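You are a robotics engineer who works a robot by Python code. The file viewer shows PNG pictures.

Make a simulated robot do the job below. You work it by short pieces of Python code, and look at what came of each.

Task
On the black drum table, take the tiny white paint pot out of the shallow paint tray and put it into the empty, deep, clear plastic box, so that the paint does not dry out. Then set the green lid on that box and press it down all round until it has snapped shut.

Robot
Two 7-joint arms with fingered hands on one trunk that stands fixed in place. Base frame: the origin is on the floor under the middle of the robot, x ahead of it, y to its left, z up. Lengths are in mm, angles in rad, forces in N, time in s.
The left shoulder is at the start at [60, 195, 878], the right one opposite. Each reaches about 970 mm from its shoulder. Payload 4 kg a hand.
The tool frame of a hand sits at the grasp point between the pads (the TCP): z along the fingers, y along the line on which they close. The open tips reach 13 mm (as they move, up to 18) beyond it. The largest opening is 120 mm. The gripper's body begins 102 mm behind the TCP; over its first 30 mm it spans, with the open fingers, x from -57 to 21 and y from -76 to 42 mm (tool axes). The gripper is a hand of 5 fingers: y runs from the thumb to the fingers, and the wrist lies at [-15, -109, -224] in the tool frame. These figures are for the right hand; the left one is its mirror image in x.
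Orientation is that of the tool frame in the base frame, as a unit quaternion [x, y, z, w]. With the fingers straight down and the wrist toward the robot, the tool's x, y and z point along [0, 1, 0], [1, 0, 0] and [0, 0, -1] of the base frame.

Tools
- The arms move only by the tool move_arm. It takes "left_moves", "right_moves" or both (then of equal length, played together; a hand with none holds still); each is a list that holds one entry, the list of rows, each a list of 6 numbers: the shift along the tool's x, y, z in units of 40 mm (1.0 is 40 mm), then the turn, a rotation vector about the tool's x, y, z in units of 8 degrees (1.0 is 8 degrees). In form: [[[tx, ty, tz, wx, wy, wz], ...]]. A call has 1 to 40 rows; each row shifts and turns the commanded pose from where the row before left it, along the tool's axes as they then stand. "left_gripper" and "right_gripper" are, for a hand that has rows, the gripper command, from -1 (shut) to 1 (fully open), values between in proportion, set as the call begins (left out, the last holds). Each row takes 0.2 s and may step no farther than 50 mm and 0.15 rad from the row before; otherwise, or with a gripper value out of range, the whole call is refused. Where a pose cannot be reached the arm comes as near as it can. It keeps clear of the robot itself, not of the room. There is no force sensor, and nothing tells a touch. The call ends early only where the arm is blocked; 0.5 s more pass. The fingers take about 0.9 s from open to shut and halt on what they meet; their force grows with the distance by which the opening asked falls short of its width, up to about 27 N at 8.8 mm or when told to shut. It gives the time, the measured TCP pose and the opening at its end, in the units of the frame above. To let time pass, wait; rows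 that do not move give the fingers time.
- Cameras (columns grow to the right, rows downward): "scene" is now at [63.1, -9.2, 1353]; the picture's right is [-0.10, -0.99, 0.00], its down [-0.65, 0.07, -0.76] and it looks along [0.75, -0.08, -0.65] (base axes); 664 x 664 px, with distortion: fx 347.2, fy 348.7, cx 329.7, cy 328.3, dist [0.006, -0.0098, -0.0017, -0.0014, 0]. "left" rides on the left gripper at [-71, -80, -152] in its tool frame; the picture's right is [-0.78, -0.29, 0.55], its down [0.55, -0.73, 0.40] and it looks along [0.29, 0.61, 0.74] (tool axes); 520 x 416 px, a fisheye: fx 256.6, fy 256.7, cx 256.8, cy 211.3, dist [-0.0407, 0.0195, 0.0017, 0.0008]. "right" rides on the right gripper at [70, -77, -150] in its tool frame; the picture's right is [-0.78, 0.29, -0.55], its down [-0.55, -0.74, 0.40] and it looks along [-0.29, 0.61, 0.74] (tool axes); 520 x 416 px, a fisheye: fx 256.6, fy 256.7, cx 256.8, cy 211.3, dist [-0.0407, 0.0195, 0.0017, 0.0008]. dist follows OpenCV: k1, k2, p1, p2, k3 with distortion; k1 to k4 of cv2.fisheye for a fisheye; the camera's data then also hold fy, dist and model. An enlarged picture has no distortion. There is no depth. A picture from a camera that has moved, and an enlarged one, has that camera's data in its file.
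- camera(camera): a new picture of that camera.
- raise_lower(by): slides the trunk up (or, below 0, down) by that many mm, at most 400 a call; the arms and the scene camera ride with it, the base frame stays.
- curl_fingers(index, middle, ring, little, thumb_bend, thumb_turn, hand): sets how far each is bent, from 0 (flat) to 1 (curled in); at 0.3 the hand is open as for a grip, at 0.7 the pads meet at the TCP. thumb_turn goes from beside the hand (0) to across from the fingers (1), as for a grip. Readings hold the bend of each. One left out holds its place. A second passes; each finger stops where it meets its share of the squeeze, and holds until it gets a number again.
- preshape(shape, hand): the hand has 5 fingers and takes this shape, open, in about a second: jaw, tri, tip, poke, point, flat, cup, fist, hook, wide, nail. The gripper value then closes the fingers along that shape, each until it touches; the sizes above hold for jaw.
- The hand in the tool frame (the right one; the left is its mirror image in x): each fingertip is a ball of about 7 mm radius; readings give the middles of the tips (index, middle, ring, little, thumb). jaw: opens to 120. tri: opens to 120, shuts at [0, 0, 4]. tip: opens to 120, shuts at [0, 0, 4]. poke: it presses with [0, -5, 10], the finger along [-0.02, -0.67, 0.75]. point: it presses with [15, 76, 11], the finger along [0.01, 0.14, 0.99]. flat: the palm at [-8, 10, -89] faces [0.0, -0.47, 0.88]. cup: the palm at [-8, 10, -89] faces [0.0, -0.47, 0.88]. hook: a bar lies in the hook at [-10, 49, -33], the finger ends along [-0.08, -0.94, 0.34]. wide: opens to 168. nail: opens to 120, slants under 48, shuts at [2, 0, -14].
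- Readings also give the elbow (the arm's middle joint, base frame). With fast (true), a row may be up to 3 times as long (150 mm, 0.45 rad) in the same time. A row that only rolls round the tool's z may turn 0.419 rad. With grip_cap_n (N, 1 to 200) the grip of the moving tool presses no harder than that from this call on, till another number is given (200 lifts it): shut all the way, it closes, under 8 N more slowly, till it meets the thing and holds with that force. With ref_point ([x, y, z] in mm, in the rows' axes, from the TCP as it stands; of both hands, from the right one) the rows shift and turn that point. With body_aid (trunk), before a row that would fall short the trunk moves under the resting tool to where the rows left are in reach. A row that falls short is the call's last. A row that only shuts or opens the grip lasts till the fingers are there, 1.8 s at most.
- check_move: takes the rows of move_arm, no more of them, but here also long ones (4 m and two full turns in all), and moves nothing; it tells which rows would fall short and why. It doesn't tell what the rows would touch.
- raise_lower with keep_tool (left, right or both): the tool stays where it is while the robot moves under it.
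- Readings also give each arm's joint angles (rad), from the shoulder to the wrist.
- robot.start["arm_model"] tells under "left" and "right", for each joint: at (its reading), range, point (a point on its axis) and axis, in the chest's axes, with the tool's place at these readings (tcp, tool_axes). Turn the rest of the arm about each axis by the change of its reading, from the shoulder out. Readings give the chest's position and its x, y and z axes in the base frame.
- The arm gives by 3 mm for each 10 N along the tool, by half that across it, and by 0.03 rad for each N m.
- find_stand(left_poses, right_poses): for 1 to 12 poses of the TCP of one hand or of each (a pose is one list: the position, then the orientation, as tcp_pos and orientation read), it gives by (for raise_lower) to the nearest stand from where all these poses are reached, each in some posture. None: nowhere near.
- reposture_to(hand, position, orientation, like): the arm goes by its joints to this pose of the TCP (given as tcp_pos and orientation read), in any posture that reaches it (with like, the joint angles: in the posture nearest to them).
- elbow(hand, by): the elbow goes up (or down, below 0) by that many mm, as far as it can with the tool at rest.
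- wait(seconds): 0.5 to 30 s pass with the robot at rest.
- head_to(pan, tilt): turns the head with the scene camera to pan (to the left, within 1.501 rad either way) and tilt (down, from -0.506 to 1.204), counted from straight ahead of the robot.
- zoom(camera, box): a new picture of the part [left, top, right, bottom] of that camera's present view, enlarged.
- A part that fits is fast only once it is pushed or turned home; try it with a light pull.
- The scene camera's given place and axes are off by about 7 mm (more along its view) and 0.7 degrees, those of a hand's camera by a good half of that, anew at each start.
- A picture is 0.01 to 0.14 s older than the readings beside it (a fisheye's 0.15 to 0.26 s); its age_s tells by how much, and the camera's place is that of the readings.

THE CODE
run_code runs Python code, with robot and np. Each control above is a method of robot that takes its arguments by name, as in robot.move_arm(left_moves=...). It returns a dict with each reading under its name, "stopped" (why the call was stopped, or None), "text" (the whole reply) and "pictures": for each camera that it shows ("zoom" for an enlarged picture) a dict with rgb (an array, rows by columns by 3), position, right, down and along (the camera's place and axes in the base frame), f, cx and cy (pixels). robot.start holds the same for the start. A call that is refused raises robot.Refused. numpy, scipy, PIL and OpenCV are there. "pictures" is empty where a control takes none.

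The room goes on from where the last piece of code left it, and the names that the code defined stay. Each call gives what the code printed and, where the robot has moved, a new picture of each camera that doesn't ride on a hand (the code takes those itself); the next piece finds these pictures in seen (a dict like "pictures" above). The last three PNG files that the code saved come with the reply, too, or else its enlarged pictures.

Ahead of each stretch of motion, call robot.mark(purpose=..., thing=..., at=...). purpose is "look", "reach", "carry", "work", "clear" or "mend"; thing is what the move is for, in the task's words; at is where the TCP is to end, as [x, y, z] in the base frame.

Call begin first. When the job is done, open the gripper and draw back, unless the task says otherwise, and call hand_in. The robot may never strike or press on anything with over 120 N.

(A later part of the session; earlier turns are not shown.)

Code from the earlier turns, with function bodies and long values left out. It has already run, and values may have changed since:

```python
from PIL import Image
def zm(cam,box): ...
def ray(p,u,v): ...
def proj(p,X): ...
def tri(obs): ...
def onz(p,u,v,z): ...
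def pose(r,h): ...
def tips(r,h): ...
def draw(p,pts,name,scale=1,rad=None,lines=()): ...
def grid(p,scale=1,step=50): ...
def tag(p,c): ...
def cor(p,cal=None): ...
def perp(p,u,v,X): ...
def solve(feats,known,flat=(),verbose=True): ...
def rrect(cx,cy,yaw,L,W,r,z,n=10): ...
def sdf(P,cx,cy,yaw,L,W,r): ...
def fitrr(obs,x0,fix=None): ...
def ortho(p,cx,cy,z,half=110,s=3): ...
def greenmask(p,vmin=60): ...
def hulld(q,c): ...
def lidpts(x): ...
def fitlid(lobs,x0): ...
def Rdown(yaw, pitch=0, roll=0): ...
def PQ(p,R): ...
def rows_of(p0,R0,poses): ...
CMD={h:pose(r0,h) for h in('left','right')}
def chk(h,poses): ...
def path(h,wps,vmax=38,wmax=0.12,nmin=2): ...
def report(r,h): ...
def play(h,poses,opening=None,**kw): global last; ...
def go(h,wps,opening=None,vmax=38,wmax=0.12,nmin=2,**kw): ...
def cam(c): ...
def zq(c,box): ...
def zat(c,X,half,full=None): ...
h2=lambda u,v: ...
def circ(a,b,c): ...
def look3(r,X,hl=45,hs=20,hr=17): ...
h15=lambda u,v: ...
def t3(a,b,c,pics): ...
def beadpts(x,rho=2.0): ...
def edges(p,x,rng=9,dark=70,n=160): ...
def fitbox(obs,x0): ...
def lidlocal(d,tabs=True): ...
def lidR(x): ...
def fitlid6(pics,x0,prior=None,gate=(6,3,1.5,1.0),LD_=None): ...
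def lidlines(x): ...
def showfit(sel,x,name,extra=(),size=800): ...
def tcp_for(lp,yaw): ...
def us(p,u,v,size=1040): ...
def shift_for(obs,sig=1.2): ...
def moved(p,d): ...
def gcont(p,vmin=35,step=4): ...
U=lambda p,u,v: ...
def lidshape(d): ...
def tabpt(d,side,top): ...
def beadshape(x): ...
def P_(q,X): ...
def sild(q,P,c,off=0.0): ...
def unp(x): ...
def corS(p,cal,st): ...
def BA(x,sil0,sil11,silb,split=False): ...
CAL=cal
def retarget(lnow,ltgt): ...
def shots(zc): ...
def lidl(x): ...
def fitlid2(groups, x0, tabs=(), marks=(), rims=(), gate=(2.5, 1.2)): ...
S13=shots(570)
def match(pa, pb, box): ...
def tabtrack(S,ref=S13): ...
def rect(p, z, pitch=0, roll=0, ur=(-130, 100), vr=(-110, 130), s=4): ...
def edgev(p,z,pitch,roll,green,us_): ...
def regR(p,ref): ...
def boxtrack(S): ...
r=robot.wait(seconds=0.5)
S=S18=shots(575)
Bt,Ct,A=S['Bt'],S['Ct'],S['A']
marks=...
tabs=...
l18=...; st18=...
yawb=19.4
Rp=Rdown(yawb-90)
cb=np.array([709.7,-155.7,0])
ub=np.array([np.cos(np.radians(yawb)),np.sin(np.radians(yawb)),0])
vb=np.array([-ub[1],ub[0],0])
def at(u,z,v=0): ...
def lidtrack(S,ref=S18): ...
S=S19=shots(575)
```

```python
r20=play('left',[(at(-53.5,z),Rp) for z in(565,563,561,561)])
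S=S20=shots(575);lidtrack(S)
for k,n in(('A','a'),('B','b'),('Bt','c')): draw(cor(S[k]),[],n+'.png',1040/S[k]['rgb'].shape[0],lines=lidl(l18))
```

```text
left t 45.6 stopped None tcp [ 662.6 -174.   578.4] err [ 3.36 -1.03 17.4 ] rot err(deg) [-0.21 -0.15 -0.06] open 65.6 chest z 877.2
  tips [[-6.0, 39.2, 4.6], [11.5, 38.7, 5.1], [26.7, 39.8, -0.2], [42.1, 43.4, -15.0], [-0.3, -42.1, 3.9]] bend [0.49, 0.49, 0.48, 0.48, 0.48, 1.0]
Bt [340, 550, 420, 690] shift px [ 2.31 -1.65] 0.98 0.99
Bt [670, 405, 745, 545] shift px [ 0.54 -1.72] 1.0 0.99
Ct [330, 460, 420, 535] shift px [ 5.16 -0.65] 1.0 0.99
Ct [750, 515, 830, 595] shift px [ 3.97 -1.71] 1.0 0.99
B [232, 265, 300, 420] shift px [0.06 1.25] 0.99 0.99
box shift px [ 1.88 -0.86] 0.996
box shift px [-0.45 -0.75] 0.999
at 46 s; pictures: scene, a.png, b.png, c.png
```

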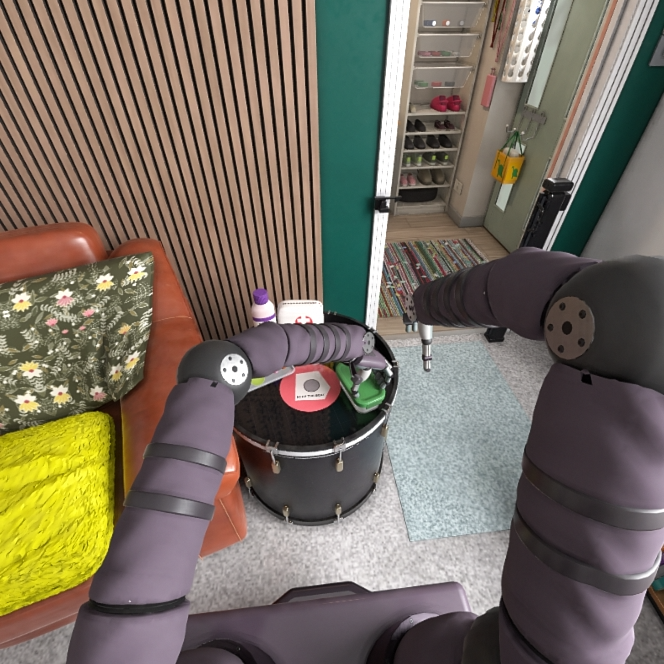

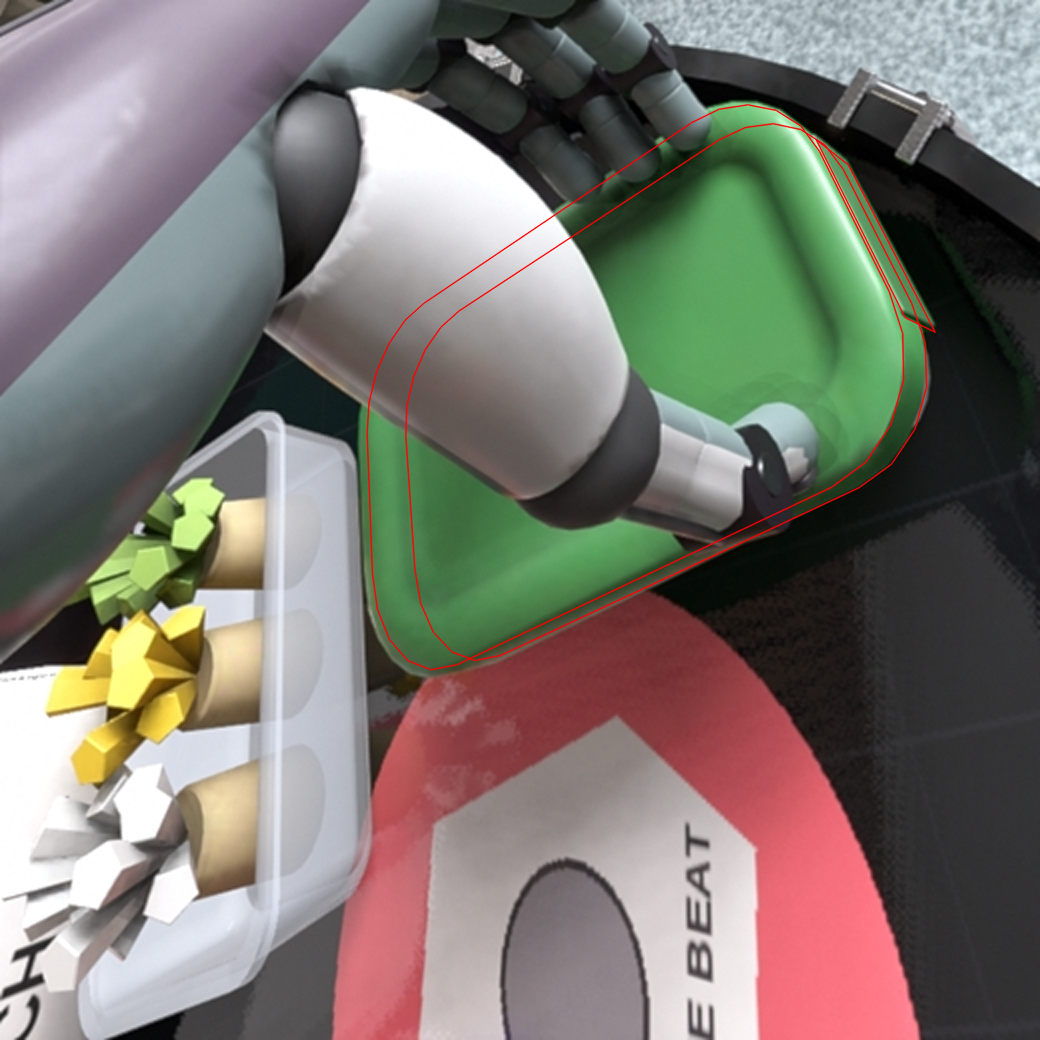

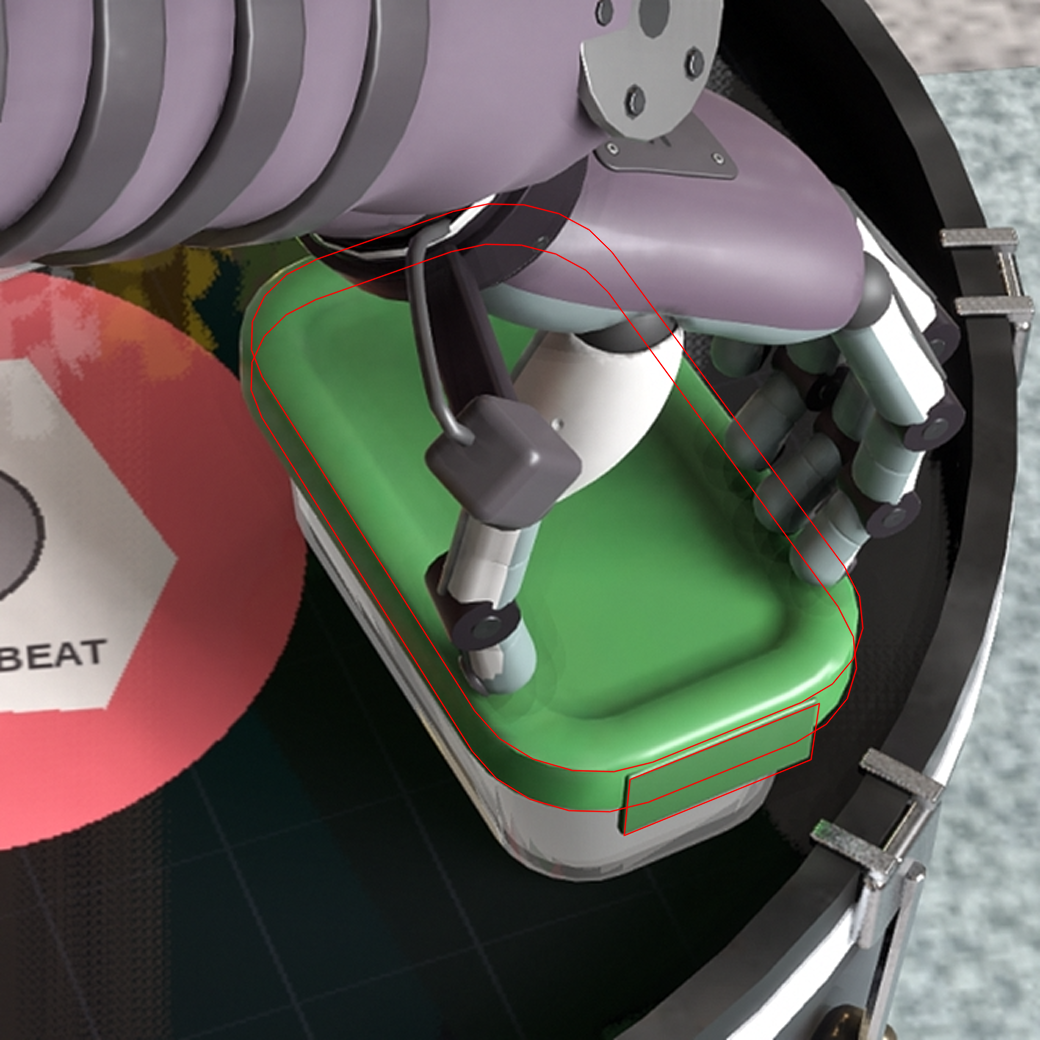

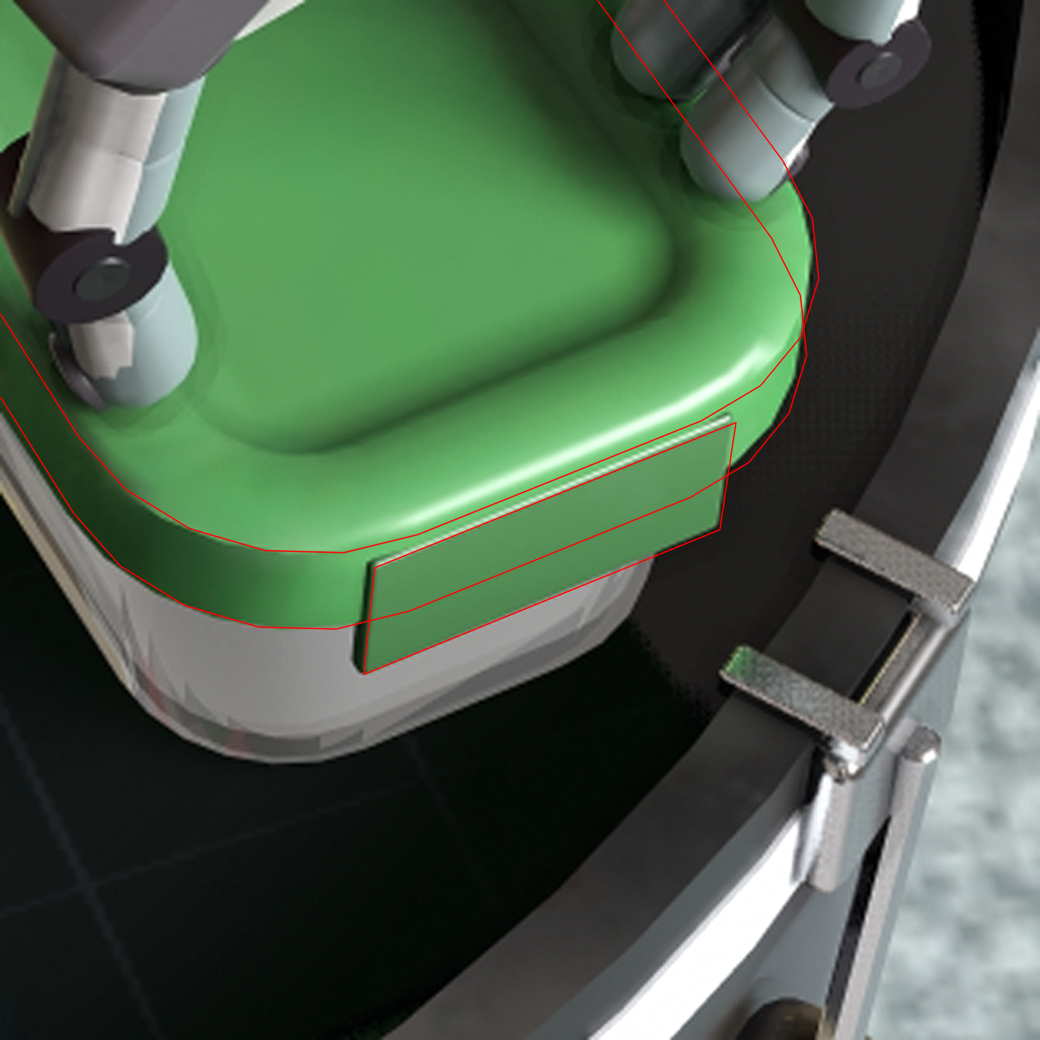

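```python
def hop(u0,u1,zp=563.5):
    d=u1-u0
    seq=[(u0,571),(u0,580),(u0+.12*d,586),(u0+.5*d,588),(u0+.88*d,586),(u1,581),(u1,575),(u1,569),(u1,zp+1),(u1,zp),(u1,zp)]
    return play('left',[(at(u-1.5,z),Rp) for u,z in seq])
robot.mark(purpose='work',thing='green lid',at=[float(v) for v in at(0,578)])
r21=hop(-52,0)
S=S21=shots(575);lidtrack(S)
draw(cor(S['B']),[],'a.png',1040/664,lines=lidl(l18))
robot.mark(purpose='work',thing='green lid',at=[float(v) for v in at(50,578)])
r22=hop(0,50)
S=S22=shots(575);lidtrack(S)
for k,n in(('B','b'),('A','c')): draw(cor(S[k]),[],n+'.png',1040/S[k]['rgb'].shape[0],lines=lidl(l18))
```

```text
left t 48.5 stopped None tcp [ 711.5 -155.8  580. ] err [ 3.21 -0.1  16.5 ] rot err(deg) [-0.23 -0.04 -0.17] open 65.1 chest z 877.2
  tips [[-5.5, 38.3, 4.2], [11.5, 38.7, 5.1], [26.7, 39.8, -0.2], [42.1, 43.4, -15.0], [-0.3, -42.1, 3.9]] bend [0.49, 0.49, 0.48, 0.48, 0.48, 1.0]
Bt [340, 550, 420, 690] shift px [ 3.17 -3.87] 0.99 0.98
Bt [670, 405, 745, 545] shift px [ 1.28 -4.68] 0.99 0.98
Ct [330, 460, 420, 535] shift px [ 7.33 -1.86] 1.0 0.99
Ct [750, 515, 830, 595] shift px [ 5.98 -3.38] 1.0 0.99
B [232, 265, 300, 420] shift px [-0.86  1.72] 0.96 0.98
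box shift px [ 1.24 -2.55] 0.996
box shift px [ 1.11 -3.41] 0.998
left t 50.9 stopped None tcp [ 757.4 -139.2  578.2] err [ 1.95 -0.11 14.7 ] rot err(deg) [-0.09 -0.13 -0.06] open 65.6 chest z 877.3
  tips [[-5.7, 39.7, 4.4], [11.6, 39.0, 4.0], [26.7, 39.8, -0.2], [42.1, 43.4, -15.0], [0.6, -40.7, 4.3]] bend [0.49, 0.49, 0.48, 0.48, 0.48, 1.0]
Bt [340, 550, 420, 690] shift px [ 5.29 -6.26] 0.98 0.98
Bt [670, 405, 745, 545] shift px [ 2.48 -7.13] 1.0 0.98
Ct [330, 460, 420, 535] shift px [10.93 -2.42] 0.99 0.99
Ct [750, 515, 830, 595] shift px [ 9.62 -5.07] 1.0 0.99
B [232, 265, 300, 420] shift px [27.1  44.63] 0.69 0.98
box shift px [ 3.77 -4.23] 0.998
box shift px [ 0.43 -4.24] 0.998
at 51 s; pictures: scene, a.png, b.png, c.png
```

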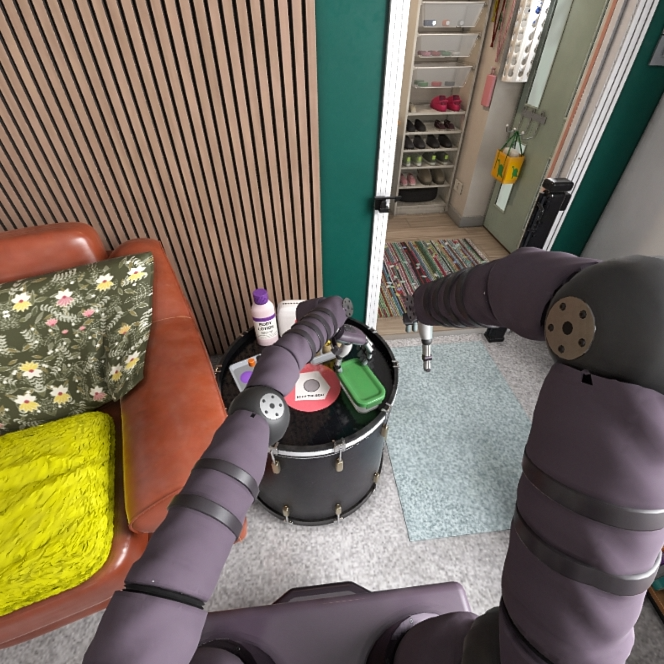

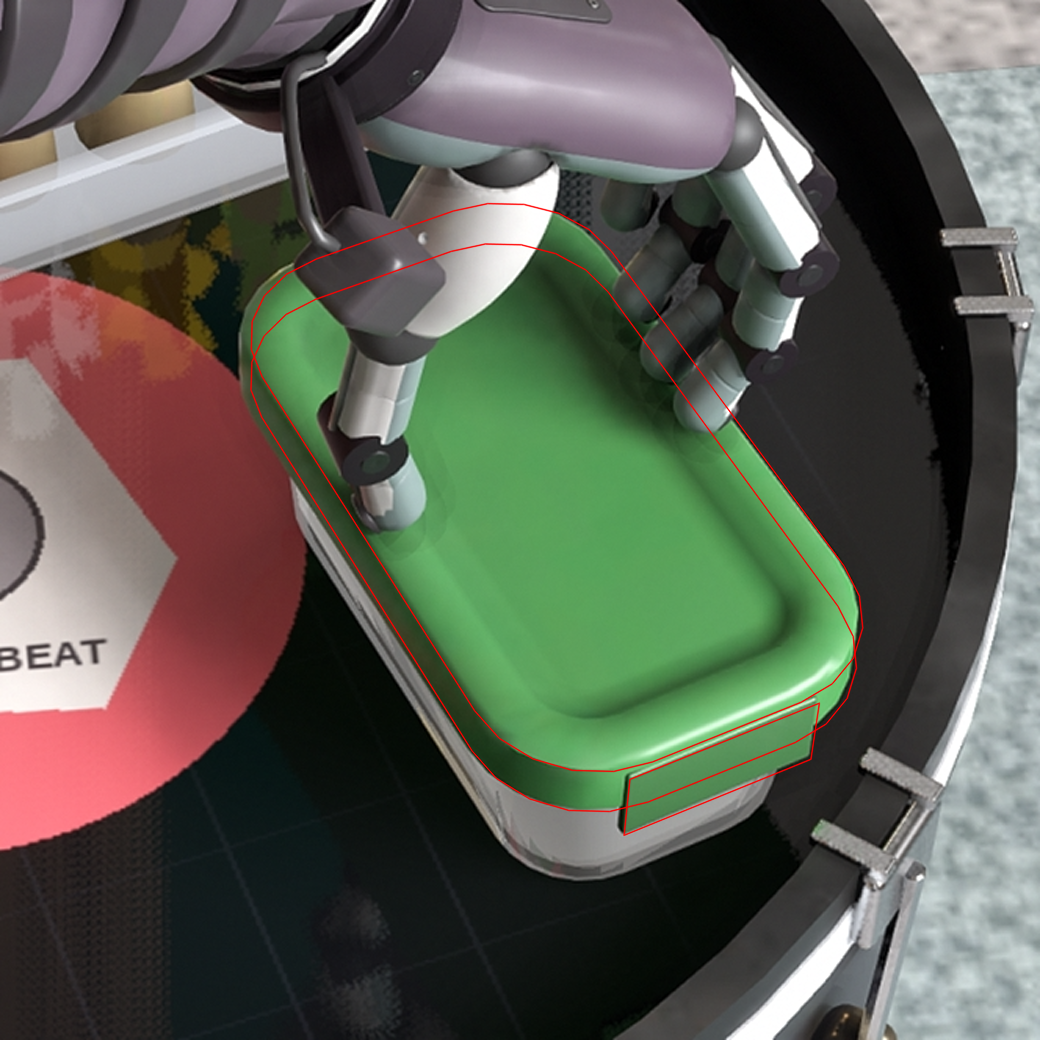

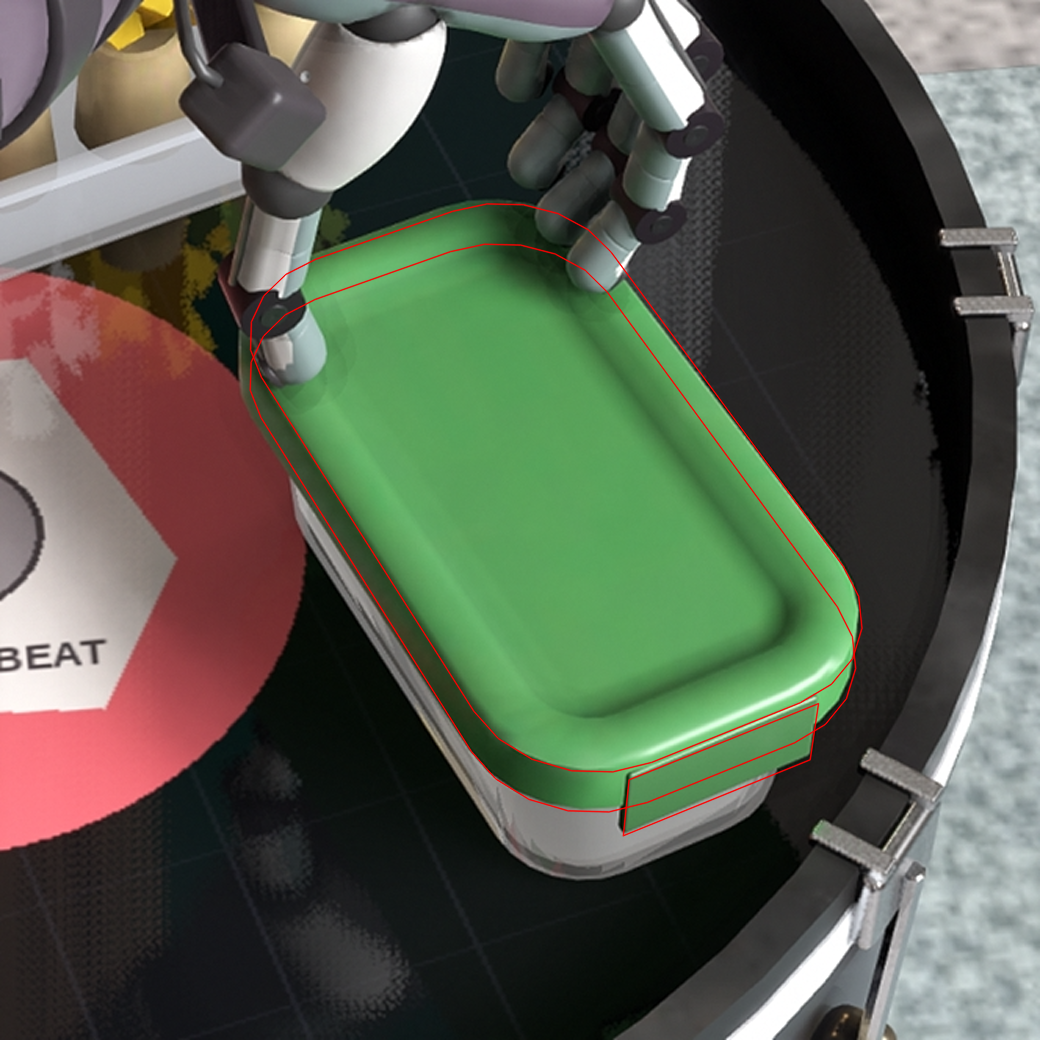

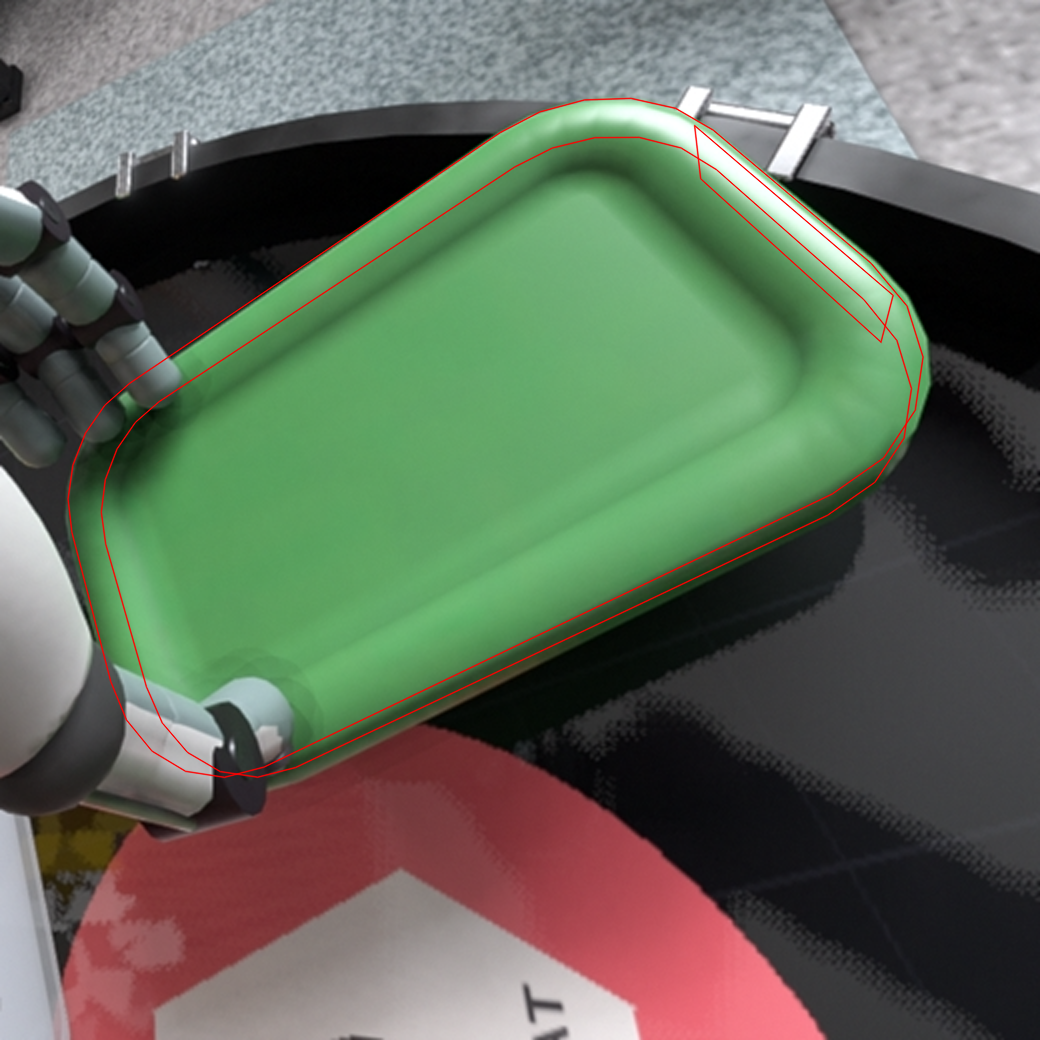

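```python
robot.mark(purpose='reach',thing='green lid',at=[float(v) for v in at(-2,563,3.5)])
r=play('left',[(at(48.5,573),Rp),(at(48.5,582),Rp),(at(44,589),Rp)])
r=play('left',[(at(u,z,v),Rp) for u,z,v in((32,592,1),(15,591,2.5),(2,587,3.5),(-2,578,3.5),(-2,568,3.5),(-2,562,3.5))],opening=120)
print(tips(r,'left'))
S=S23=shots(575);lidtrack(S)
for k,n in(('A','a'),('B','b')): draw(cor(S[k]),tips(r,'left'),n+'.png',1040/S[k]['rgb'].shape[0],lines=lidl(l18))
```

```text
left t 52.3 stopped None tcp [ 751.3 -139.4  590.3] err [0.1  1.18 1.3 ] rot err(deg) [ 0.    0.   -0.06] open 64.8 chest z 875.9
  tips [[-5.5, 39.4, 5.2], [10.7, 40.6, 4.8], [26.7, 39.8, -0.2], [42.1, 43.4, -15.0], [0.7, -39.6, 3.6]] bend [0.48, 0.48, 0.48, 0.48, 0.48, 1.0]
left t 54.0 stopped None tcp [ 706.9 -152.6  562.9] err [ 0.25 -0.04  0.9 ] rot err(deg) [ 0.    0.   -0.06] open 119.8 chest z 876.0
  tips [[-6.4, 65.6, 5.4], [11.3, 67.0, 5.5], [27.9, 66.8, -0.1], [42.4, 67.4, -17.3], [-0.6, -66.6, 1.8]] bend [0.3, 0.3, 0.3, 0.31, 0.3, 0.97]
[[ 722.59 -216.62  557.5 ]
 [ 739.75 -212.08  557.4 ]
 [ 755.35 -206.39  563.  ]
 [ 769.23 -202.16  580.2 ]
 [ 684.28  -89.96  561.1 ]]
Bt [340, 550, 420, 690] shift px [ 4.87 -4.83] 0.99 0.99
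Bt [670, 405, 745, 545] shift px [ 3.25 -6.48] 1.0 0.99
Ct [330, 460, 420, 535] shift px [ 9.9  -1.91] 0.99 0.99
Ct [750, 515, 830, 595] shift px [ 8.26 -4.12] 1.0 0.99
B [232, 265, 300, 420] shift px [177.08 -14.56] 0.72 0.98
box shift px [ 2.44 -4.04] 0.995
box shift px [ 2.04 -4.71] 0.998
at 54 s; pictures: scene, a.png, b.png
```

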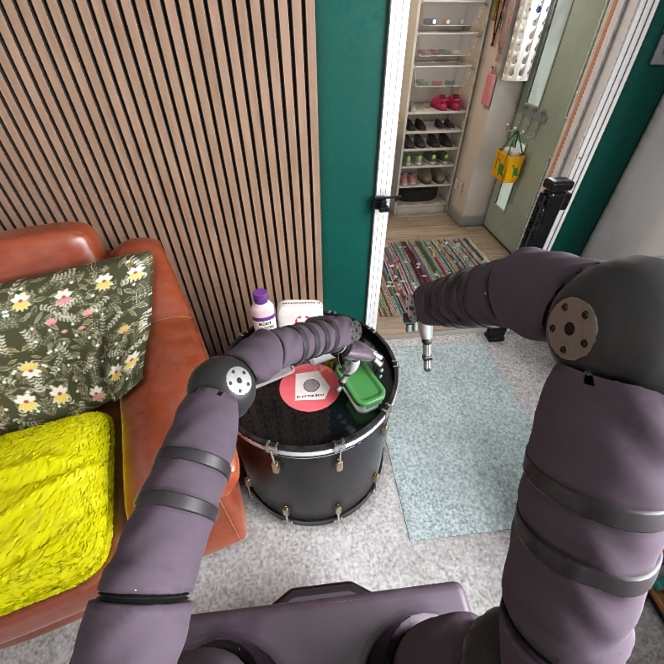

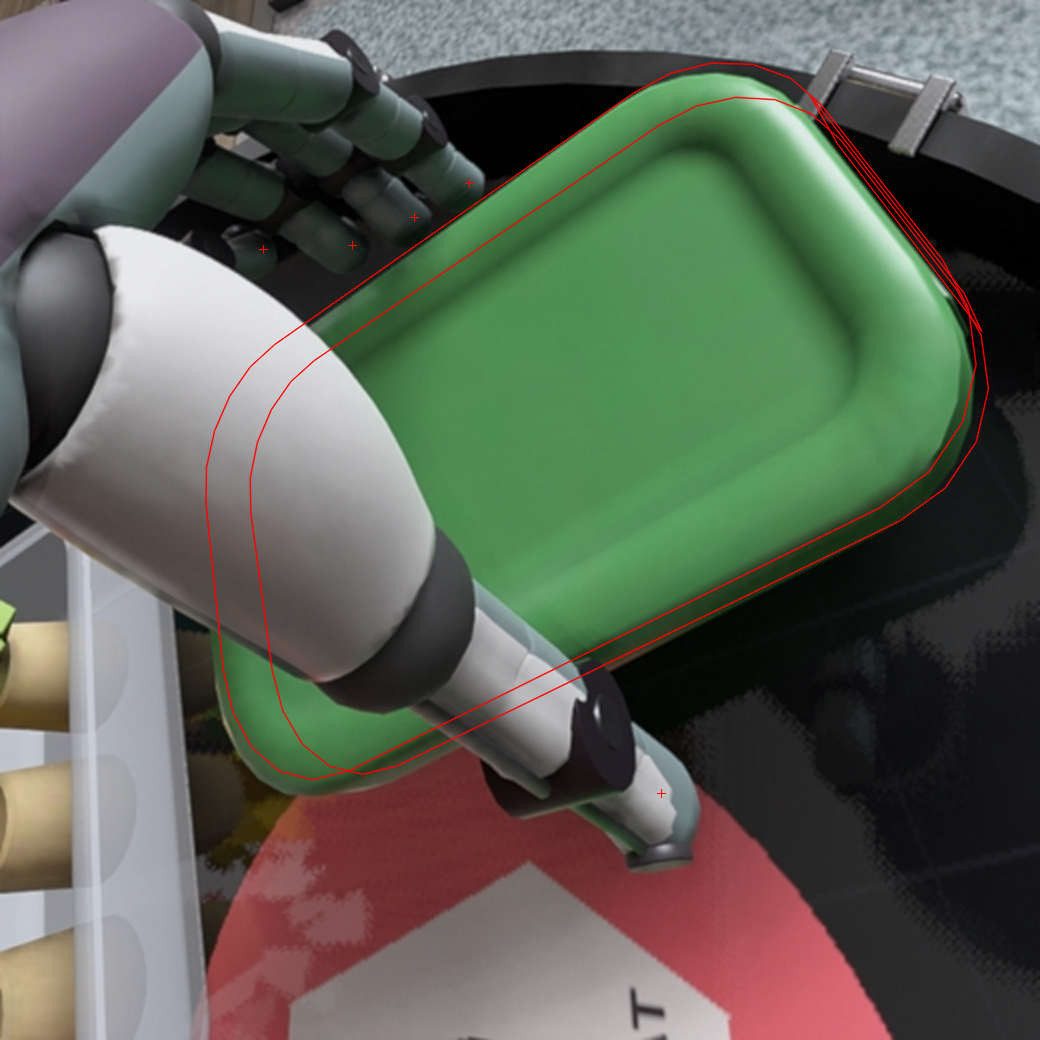

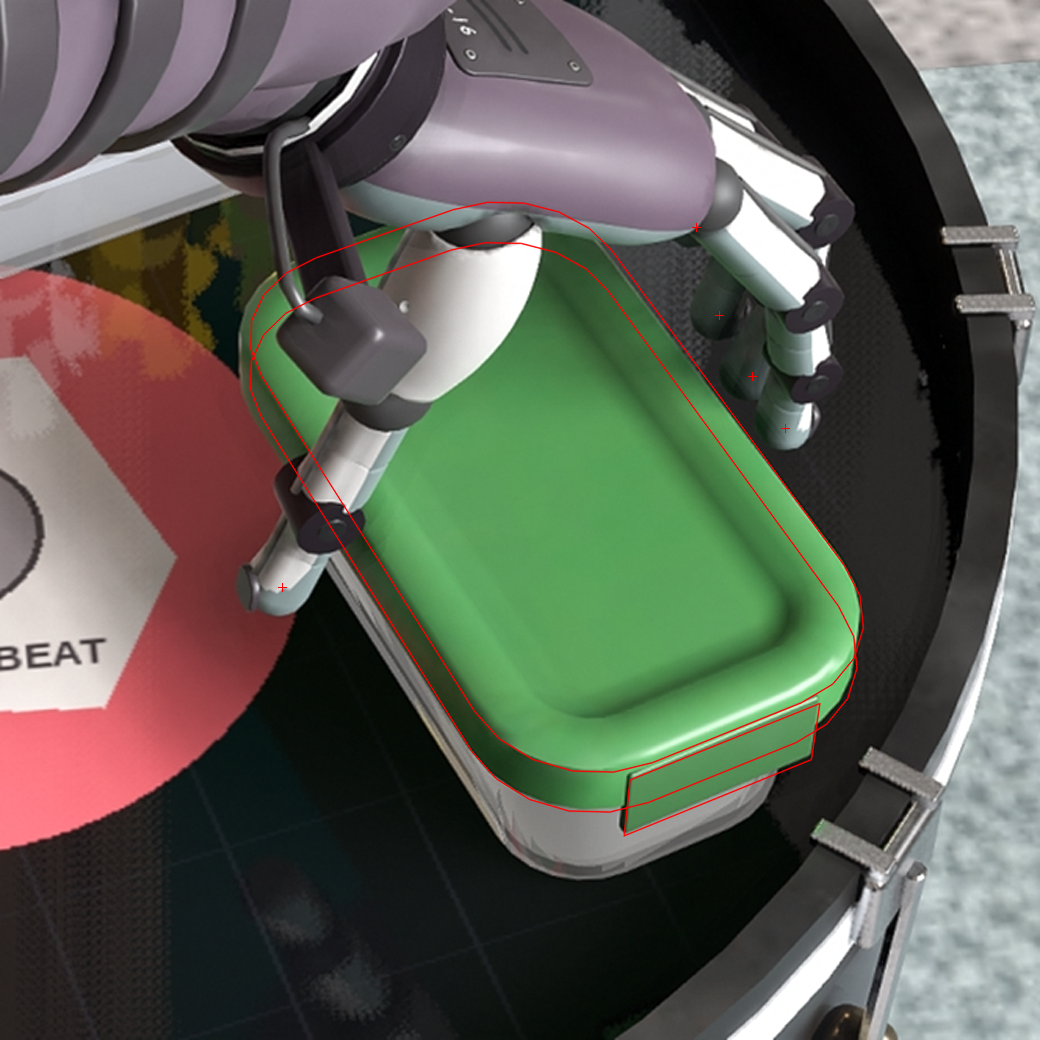

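```python
robot.mark(purpose='work',thing='green lid',at=[float(v) for v in at(-2,569,3.5)])
r=play('left',[(at(-2,562,3.5),Rp)],opening=0,grip_cap_n=7)
S24=shots(575);lidtrack(S24,S18)
r=play('left',[(at(-2,z,3.5),Rp) for z in(564,566.5,568.5,569.5,569.5)])
S=S25=shots(575);lidtrack(S,S18)
Image.fromarray(np.hstack([S24['Bt']['rgb'],S25['Bt']['rgb']])).save('a.png')
Image.fromarray(np.hstack([S24['B']['rgb'],S25['B']['rgb']])).save('b.png')
```

```text
left t 55.4 stopped None tcp [ 706.8 -152.4  563. ] err [0.15 0.16 1.  ] rot err(deg) [ 0.    0.   -0.06] open 97.8 chest z 876.0
  tips [[-5.0, 53.2, 4.5], [11.7, 54.3, 4.5], [27.2, 54.3, 0.1], [42.2, 51.9, -15.4], [0.0, -56.8, 5.5]] bend [0.39, 0.39, 0.39, 0.42, 0.36, 0.98]
Bt [340, 550, 420, 690] shift px [-10.6   9. ] 0.99 0.98
Bt [670, 405, 745, 545] shift px [-16.03   3.1 ] 0.99 0.98
Ct [330, 460, 420, 535] shift px [-20.25   1.67] 1.0 0.99
Ct [750, 515, 830, 595] shift px [-15.74  -6.73] 1.0 0.99
B [232, 265, 300, 420] shift px [-18.97   9.18] 0.88 0.97
box shift px [-16.55  10.17] 0.994
box shift px [-18.46   6.23] 0.996
left t 56.6 stopped None tcp [ 706.8 -153.2  570.6] err [ 0.15 -0.64  1.1 ] rot err(deg) [ 0.    0.   -0.06] open 95.8 chest z 875.9
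  tips [[-6.2, 53.4, 5.5], [11.6, 52.7, 4.4], [27.2, 54.3, 0.1], [42.2, 51.9, -15.4], [0.0, -56.8, 5.5]] bend [0.39, 0.39, 0.39, 0.42, 0.37, 0.98]
Bt [340, 550, 420, 690] shift px [ -2.5  -26.63] 0.98 0.98
Bt [670, 405, 745, 545] shift px [ -4.62 -33.95] 0.99 0.98
Ct [330, 460, 420, 535] shift px [-14.87  -5.65] 0.99 0.99
Ct [750, 515, 830, 595] shift px [ -1.7  -13.36] 0.99 0.99
B [232, 265, 300, 420] shift px [-16.85  -8.89] 0.93 0.97
box shift px [ -9.2  -21.61] 0.966
box shift px [-10.06 -25.28] 0.986
at 57 s; pictures: scene, a.png, b.png
```

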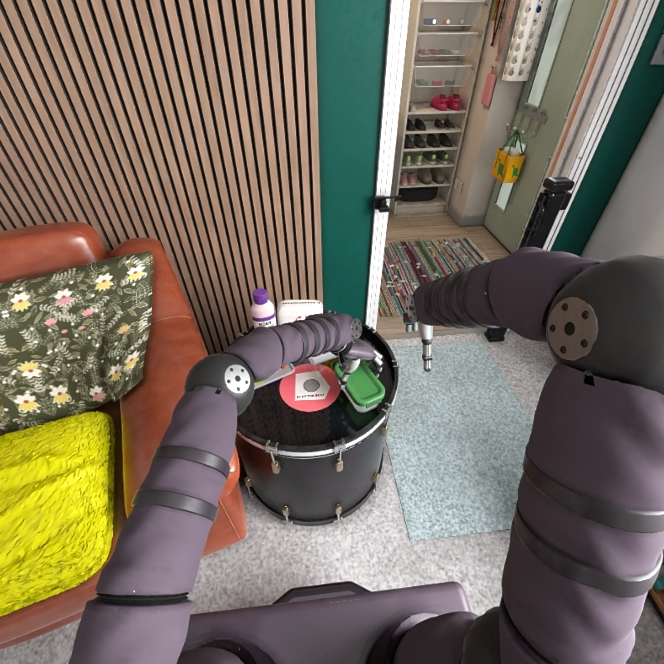

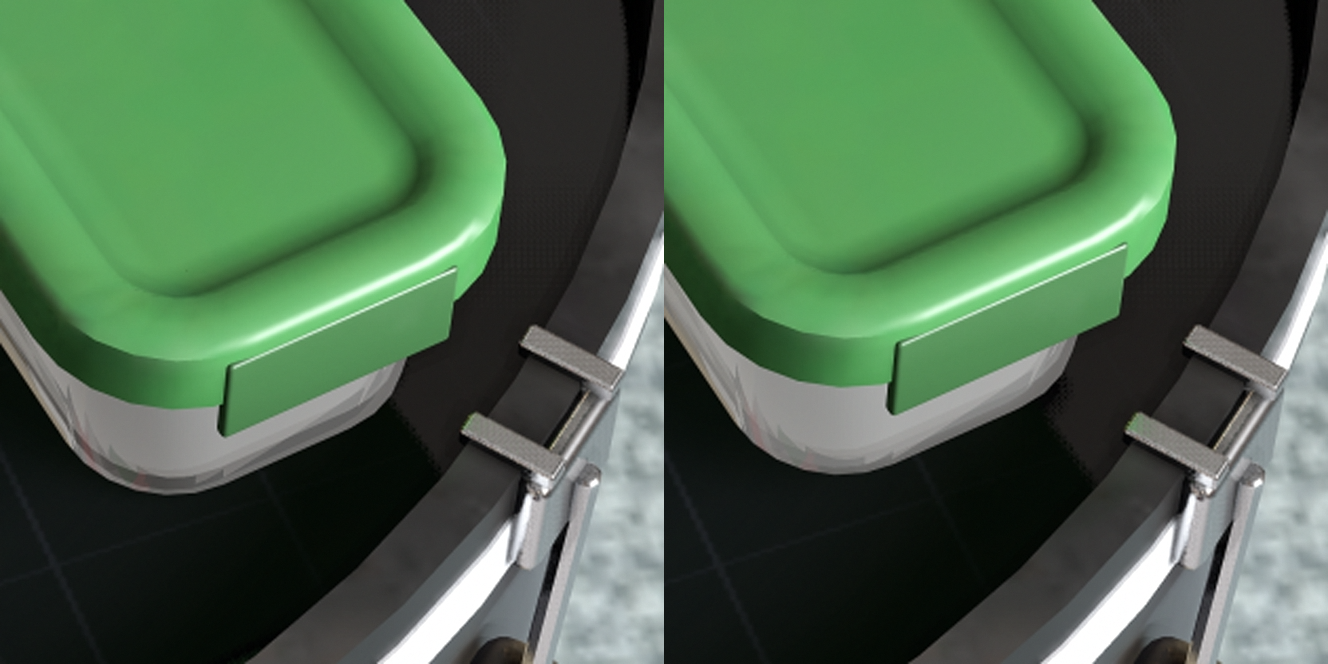

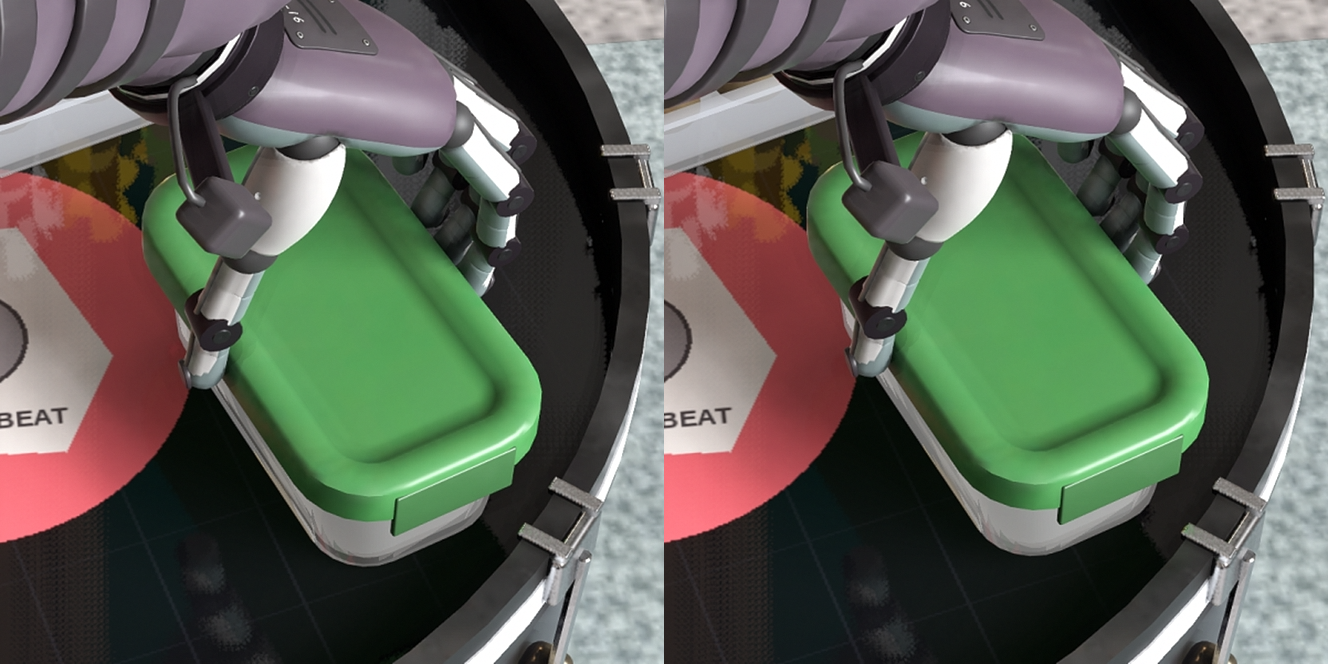

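```python
Image.fromarray(np.hstack([S24['Bf']['rgb'],S25['Bf']['rgb']])).save('a.png')
Image.fromarray(np.hstack([S24['A']['rgb'],S25['A']['rgb']])).save('b.png')
for bb in([230,450,300,560],[330,600,420,720],[500,830,640,900]):
    print(bb,match(S24['B'],S25['B'],bb))
```

```text
[230, 450, 300, 560] (array([  1.55, -17.82], dtype=float32), 0.9703177809715271)
[330, 600, 420, 720] (array([  4.61, -13.9 ], dtype=float32), 0.9764388203620911)
[500, 830, 640, 900] (array([  4.01, -16.54], dtype=float32), 0.9720814228057861)
at 57 s; pictures: a.png, b.png
```

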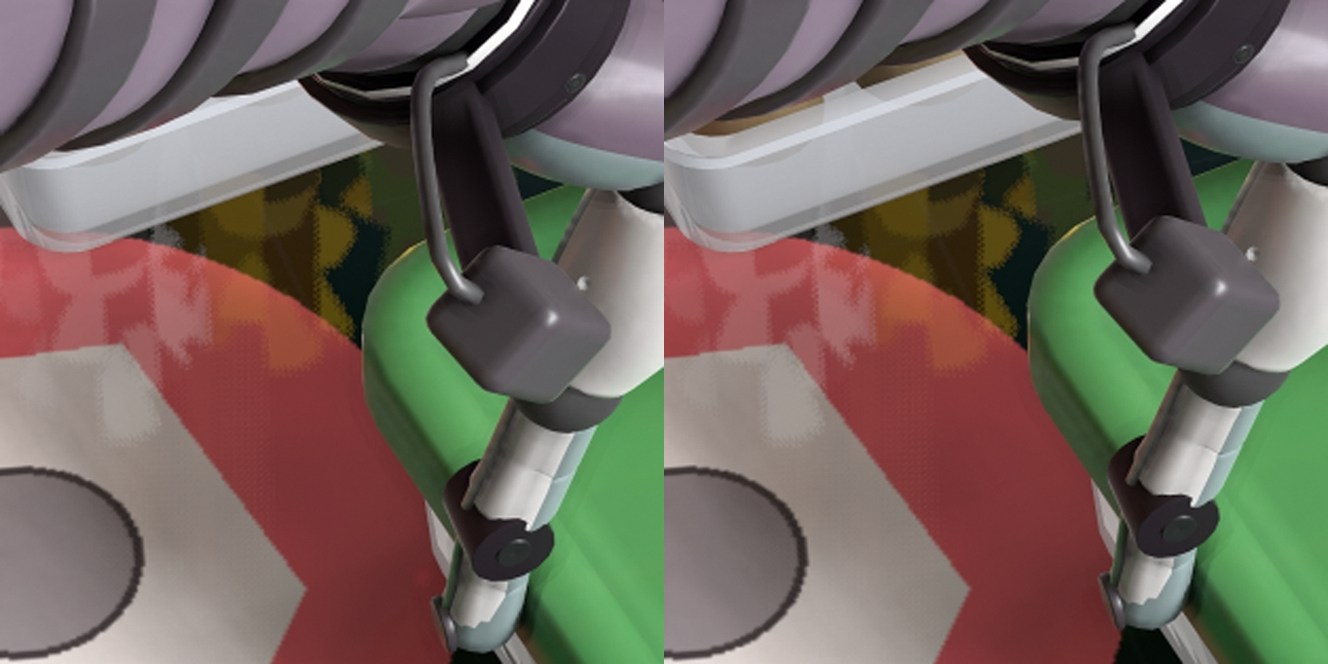

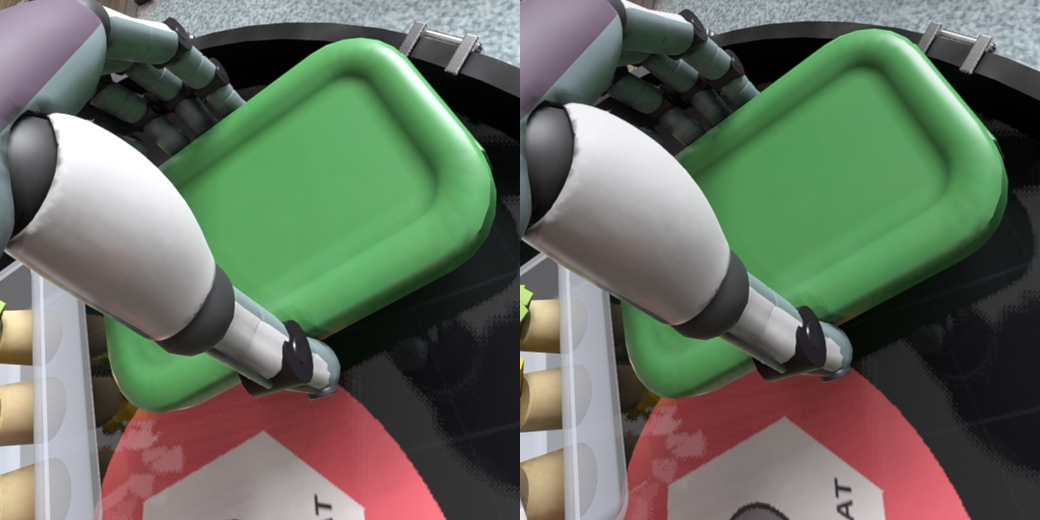

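```python
robot.mark(purpose='carry',thing='clear plastic box',at=[float(v) for v in at(-2,562,3.5)])
r=play('left',[(at(-2,z,3.5),Rp) for z in(567.5,564.5,562.3,561.3)])
robot.mark(purpose='clear',thing='green lid',at=[640,130,750])
r=play('left',[(at(-2,561.8,3.5),Rp)],opening=120,grip_cap_n=200)
p0=CMD['left'][0]
poses=path('left',[(p0+[0,0,38],Rp),(p0+[-8,22,95],Rdown(-62)),([640,130,750],Rdown(-15))],vmax=38)
print(chk('left',poses))
r=play('left',poses)
Zf=zq('scene',[210,270,410,470]);Zb=zat('scene',[710,-153,540],36);Zt=zat('scene',[850,125,520],28)
Image.fromarray(Zf['rgb']).save('a.png');Image.fromarray(np.hstack([Zb['rgb'],Zt['rgb']])).save('b.png')
Lf=zat('left',[710,-153,535],45);Rf=zat('right',[710,-153,545],60);Image.fromarray(np.hstack([Lf['rgb'],Rf['rgb']])).save('c.png')
```

```text
left t 57.8 stopped None tcp [ 707.9 -152.9  563.5] err [ 1.25 -0.34  2.2 ] rot err(deg) [ 0.    0.   -0.17] open 95.8 chest z 875.9
  tips [[-6.2, 53.4, 5.5], [11.6, 52.7, 4.4], [27.2, 54.3, 0.1], [42.2, 51.9, -15.4], [0.0, -56.8, 5.5]] bend [0.39, 0.39, 0.39, 0.42, 0.37, 0.98]
left t 62.9 stopped None tcp [ 707.6 -151.7  563.1] err [0.95 0.86 1.3 ] rot err(deg) [ 0.    0.   -0.17] open 111.8 chest z 875.9
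  tips [[-5.8, 66.4, 5.7], [11.2, 67.1, 5.9], [27.8, 68.3, -0.4], [42.1, 67.6, -17.9], [0.1, -66.8, 0.7]] bend [0.3, 0.3, 0.3, 0.31, 0.35, 0.97]
every row is in reach
left fingertips at the last pose, as now bent (base frame): [[703.0, 107.0, 746.0], [707.0, 123.0, 746.0], [712.0, 140.0, 751.0], [716.0, 154.0, 769.0], [575.0, 147.0, 750.0]]
left t 66.2 stopped None tcp [640.2 131.2 750.5] err [0.2 1.2 0.5] rot err(deg) [-0.22 -0.46  0.21] open 111.8 chest z 876.8
  tips [[-5.8, 66.4, 5.7], [11.2, 67.1, 5.9], [27.8, 68.3, -0.4], [42.1, 67.6, -17.9], [0.1, -66.8, 0.7]] bend [0.3, 0.3, 0.3, 0.31, 0.35, 0.97]
at 67 s; pictures: scene, a.png, b.png, c.png
```

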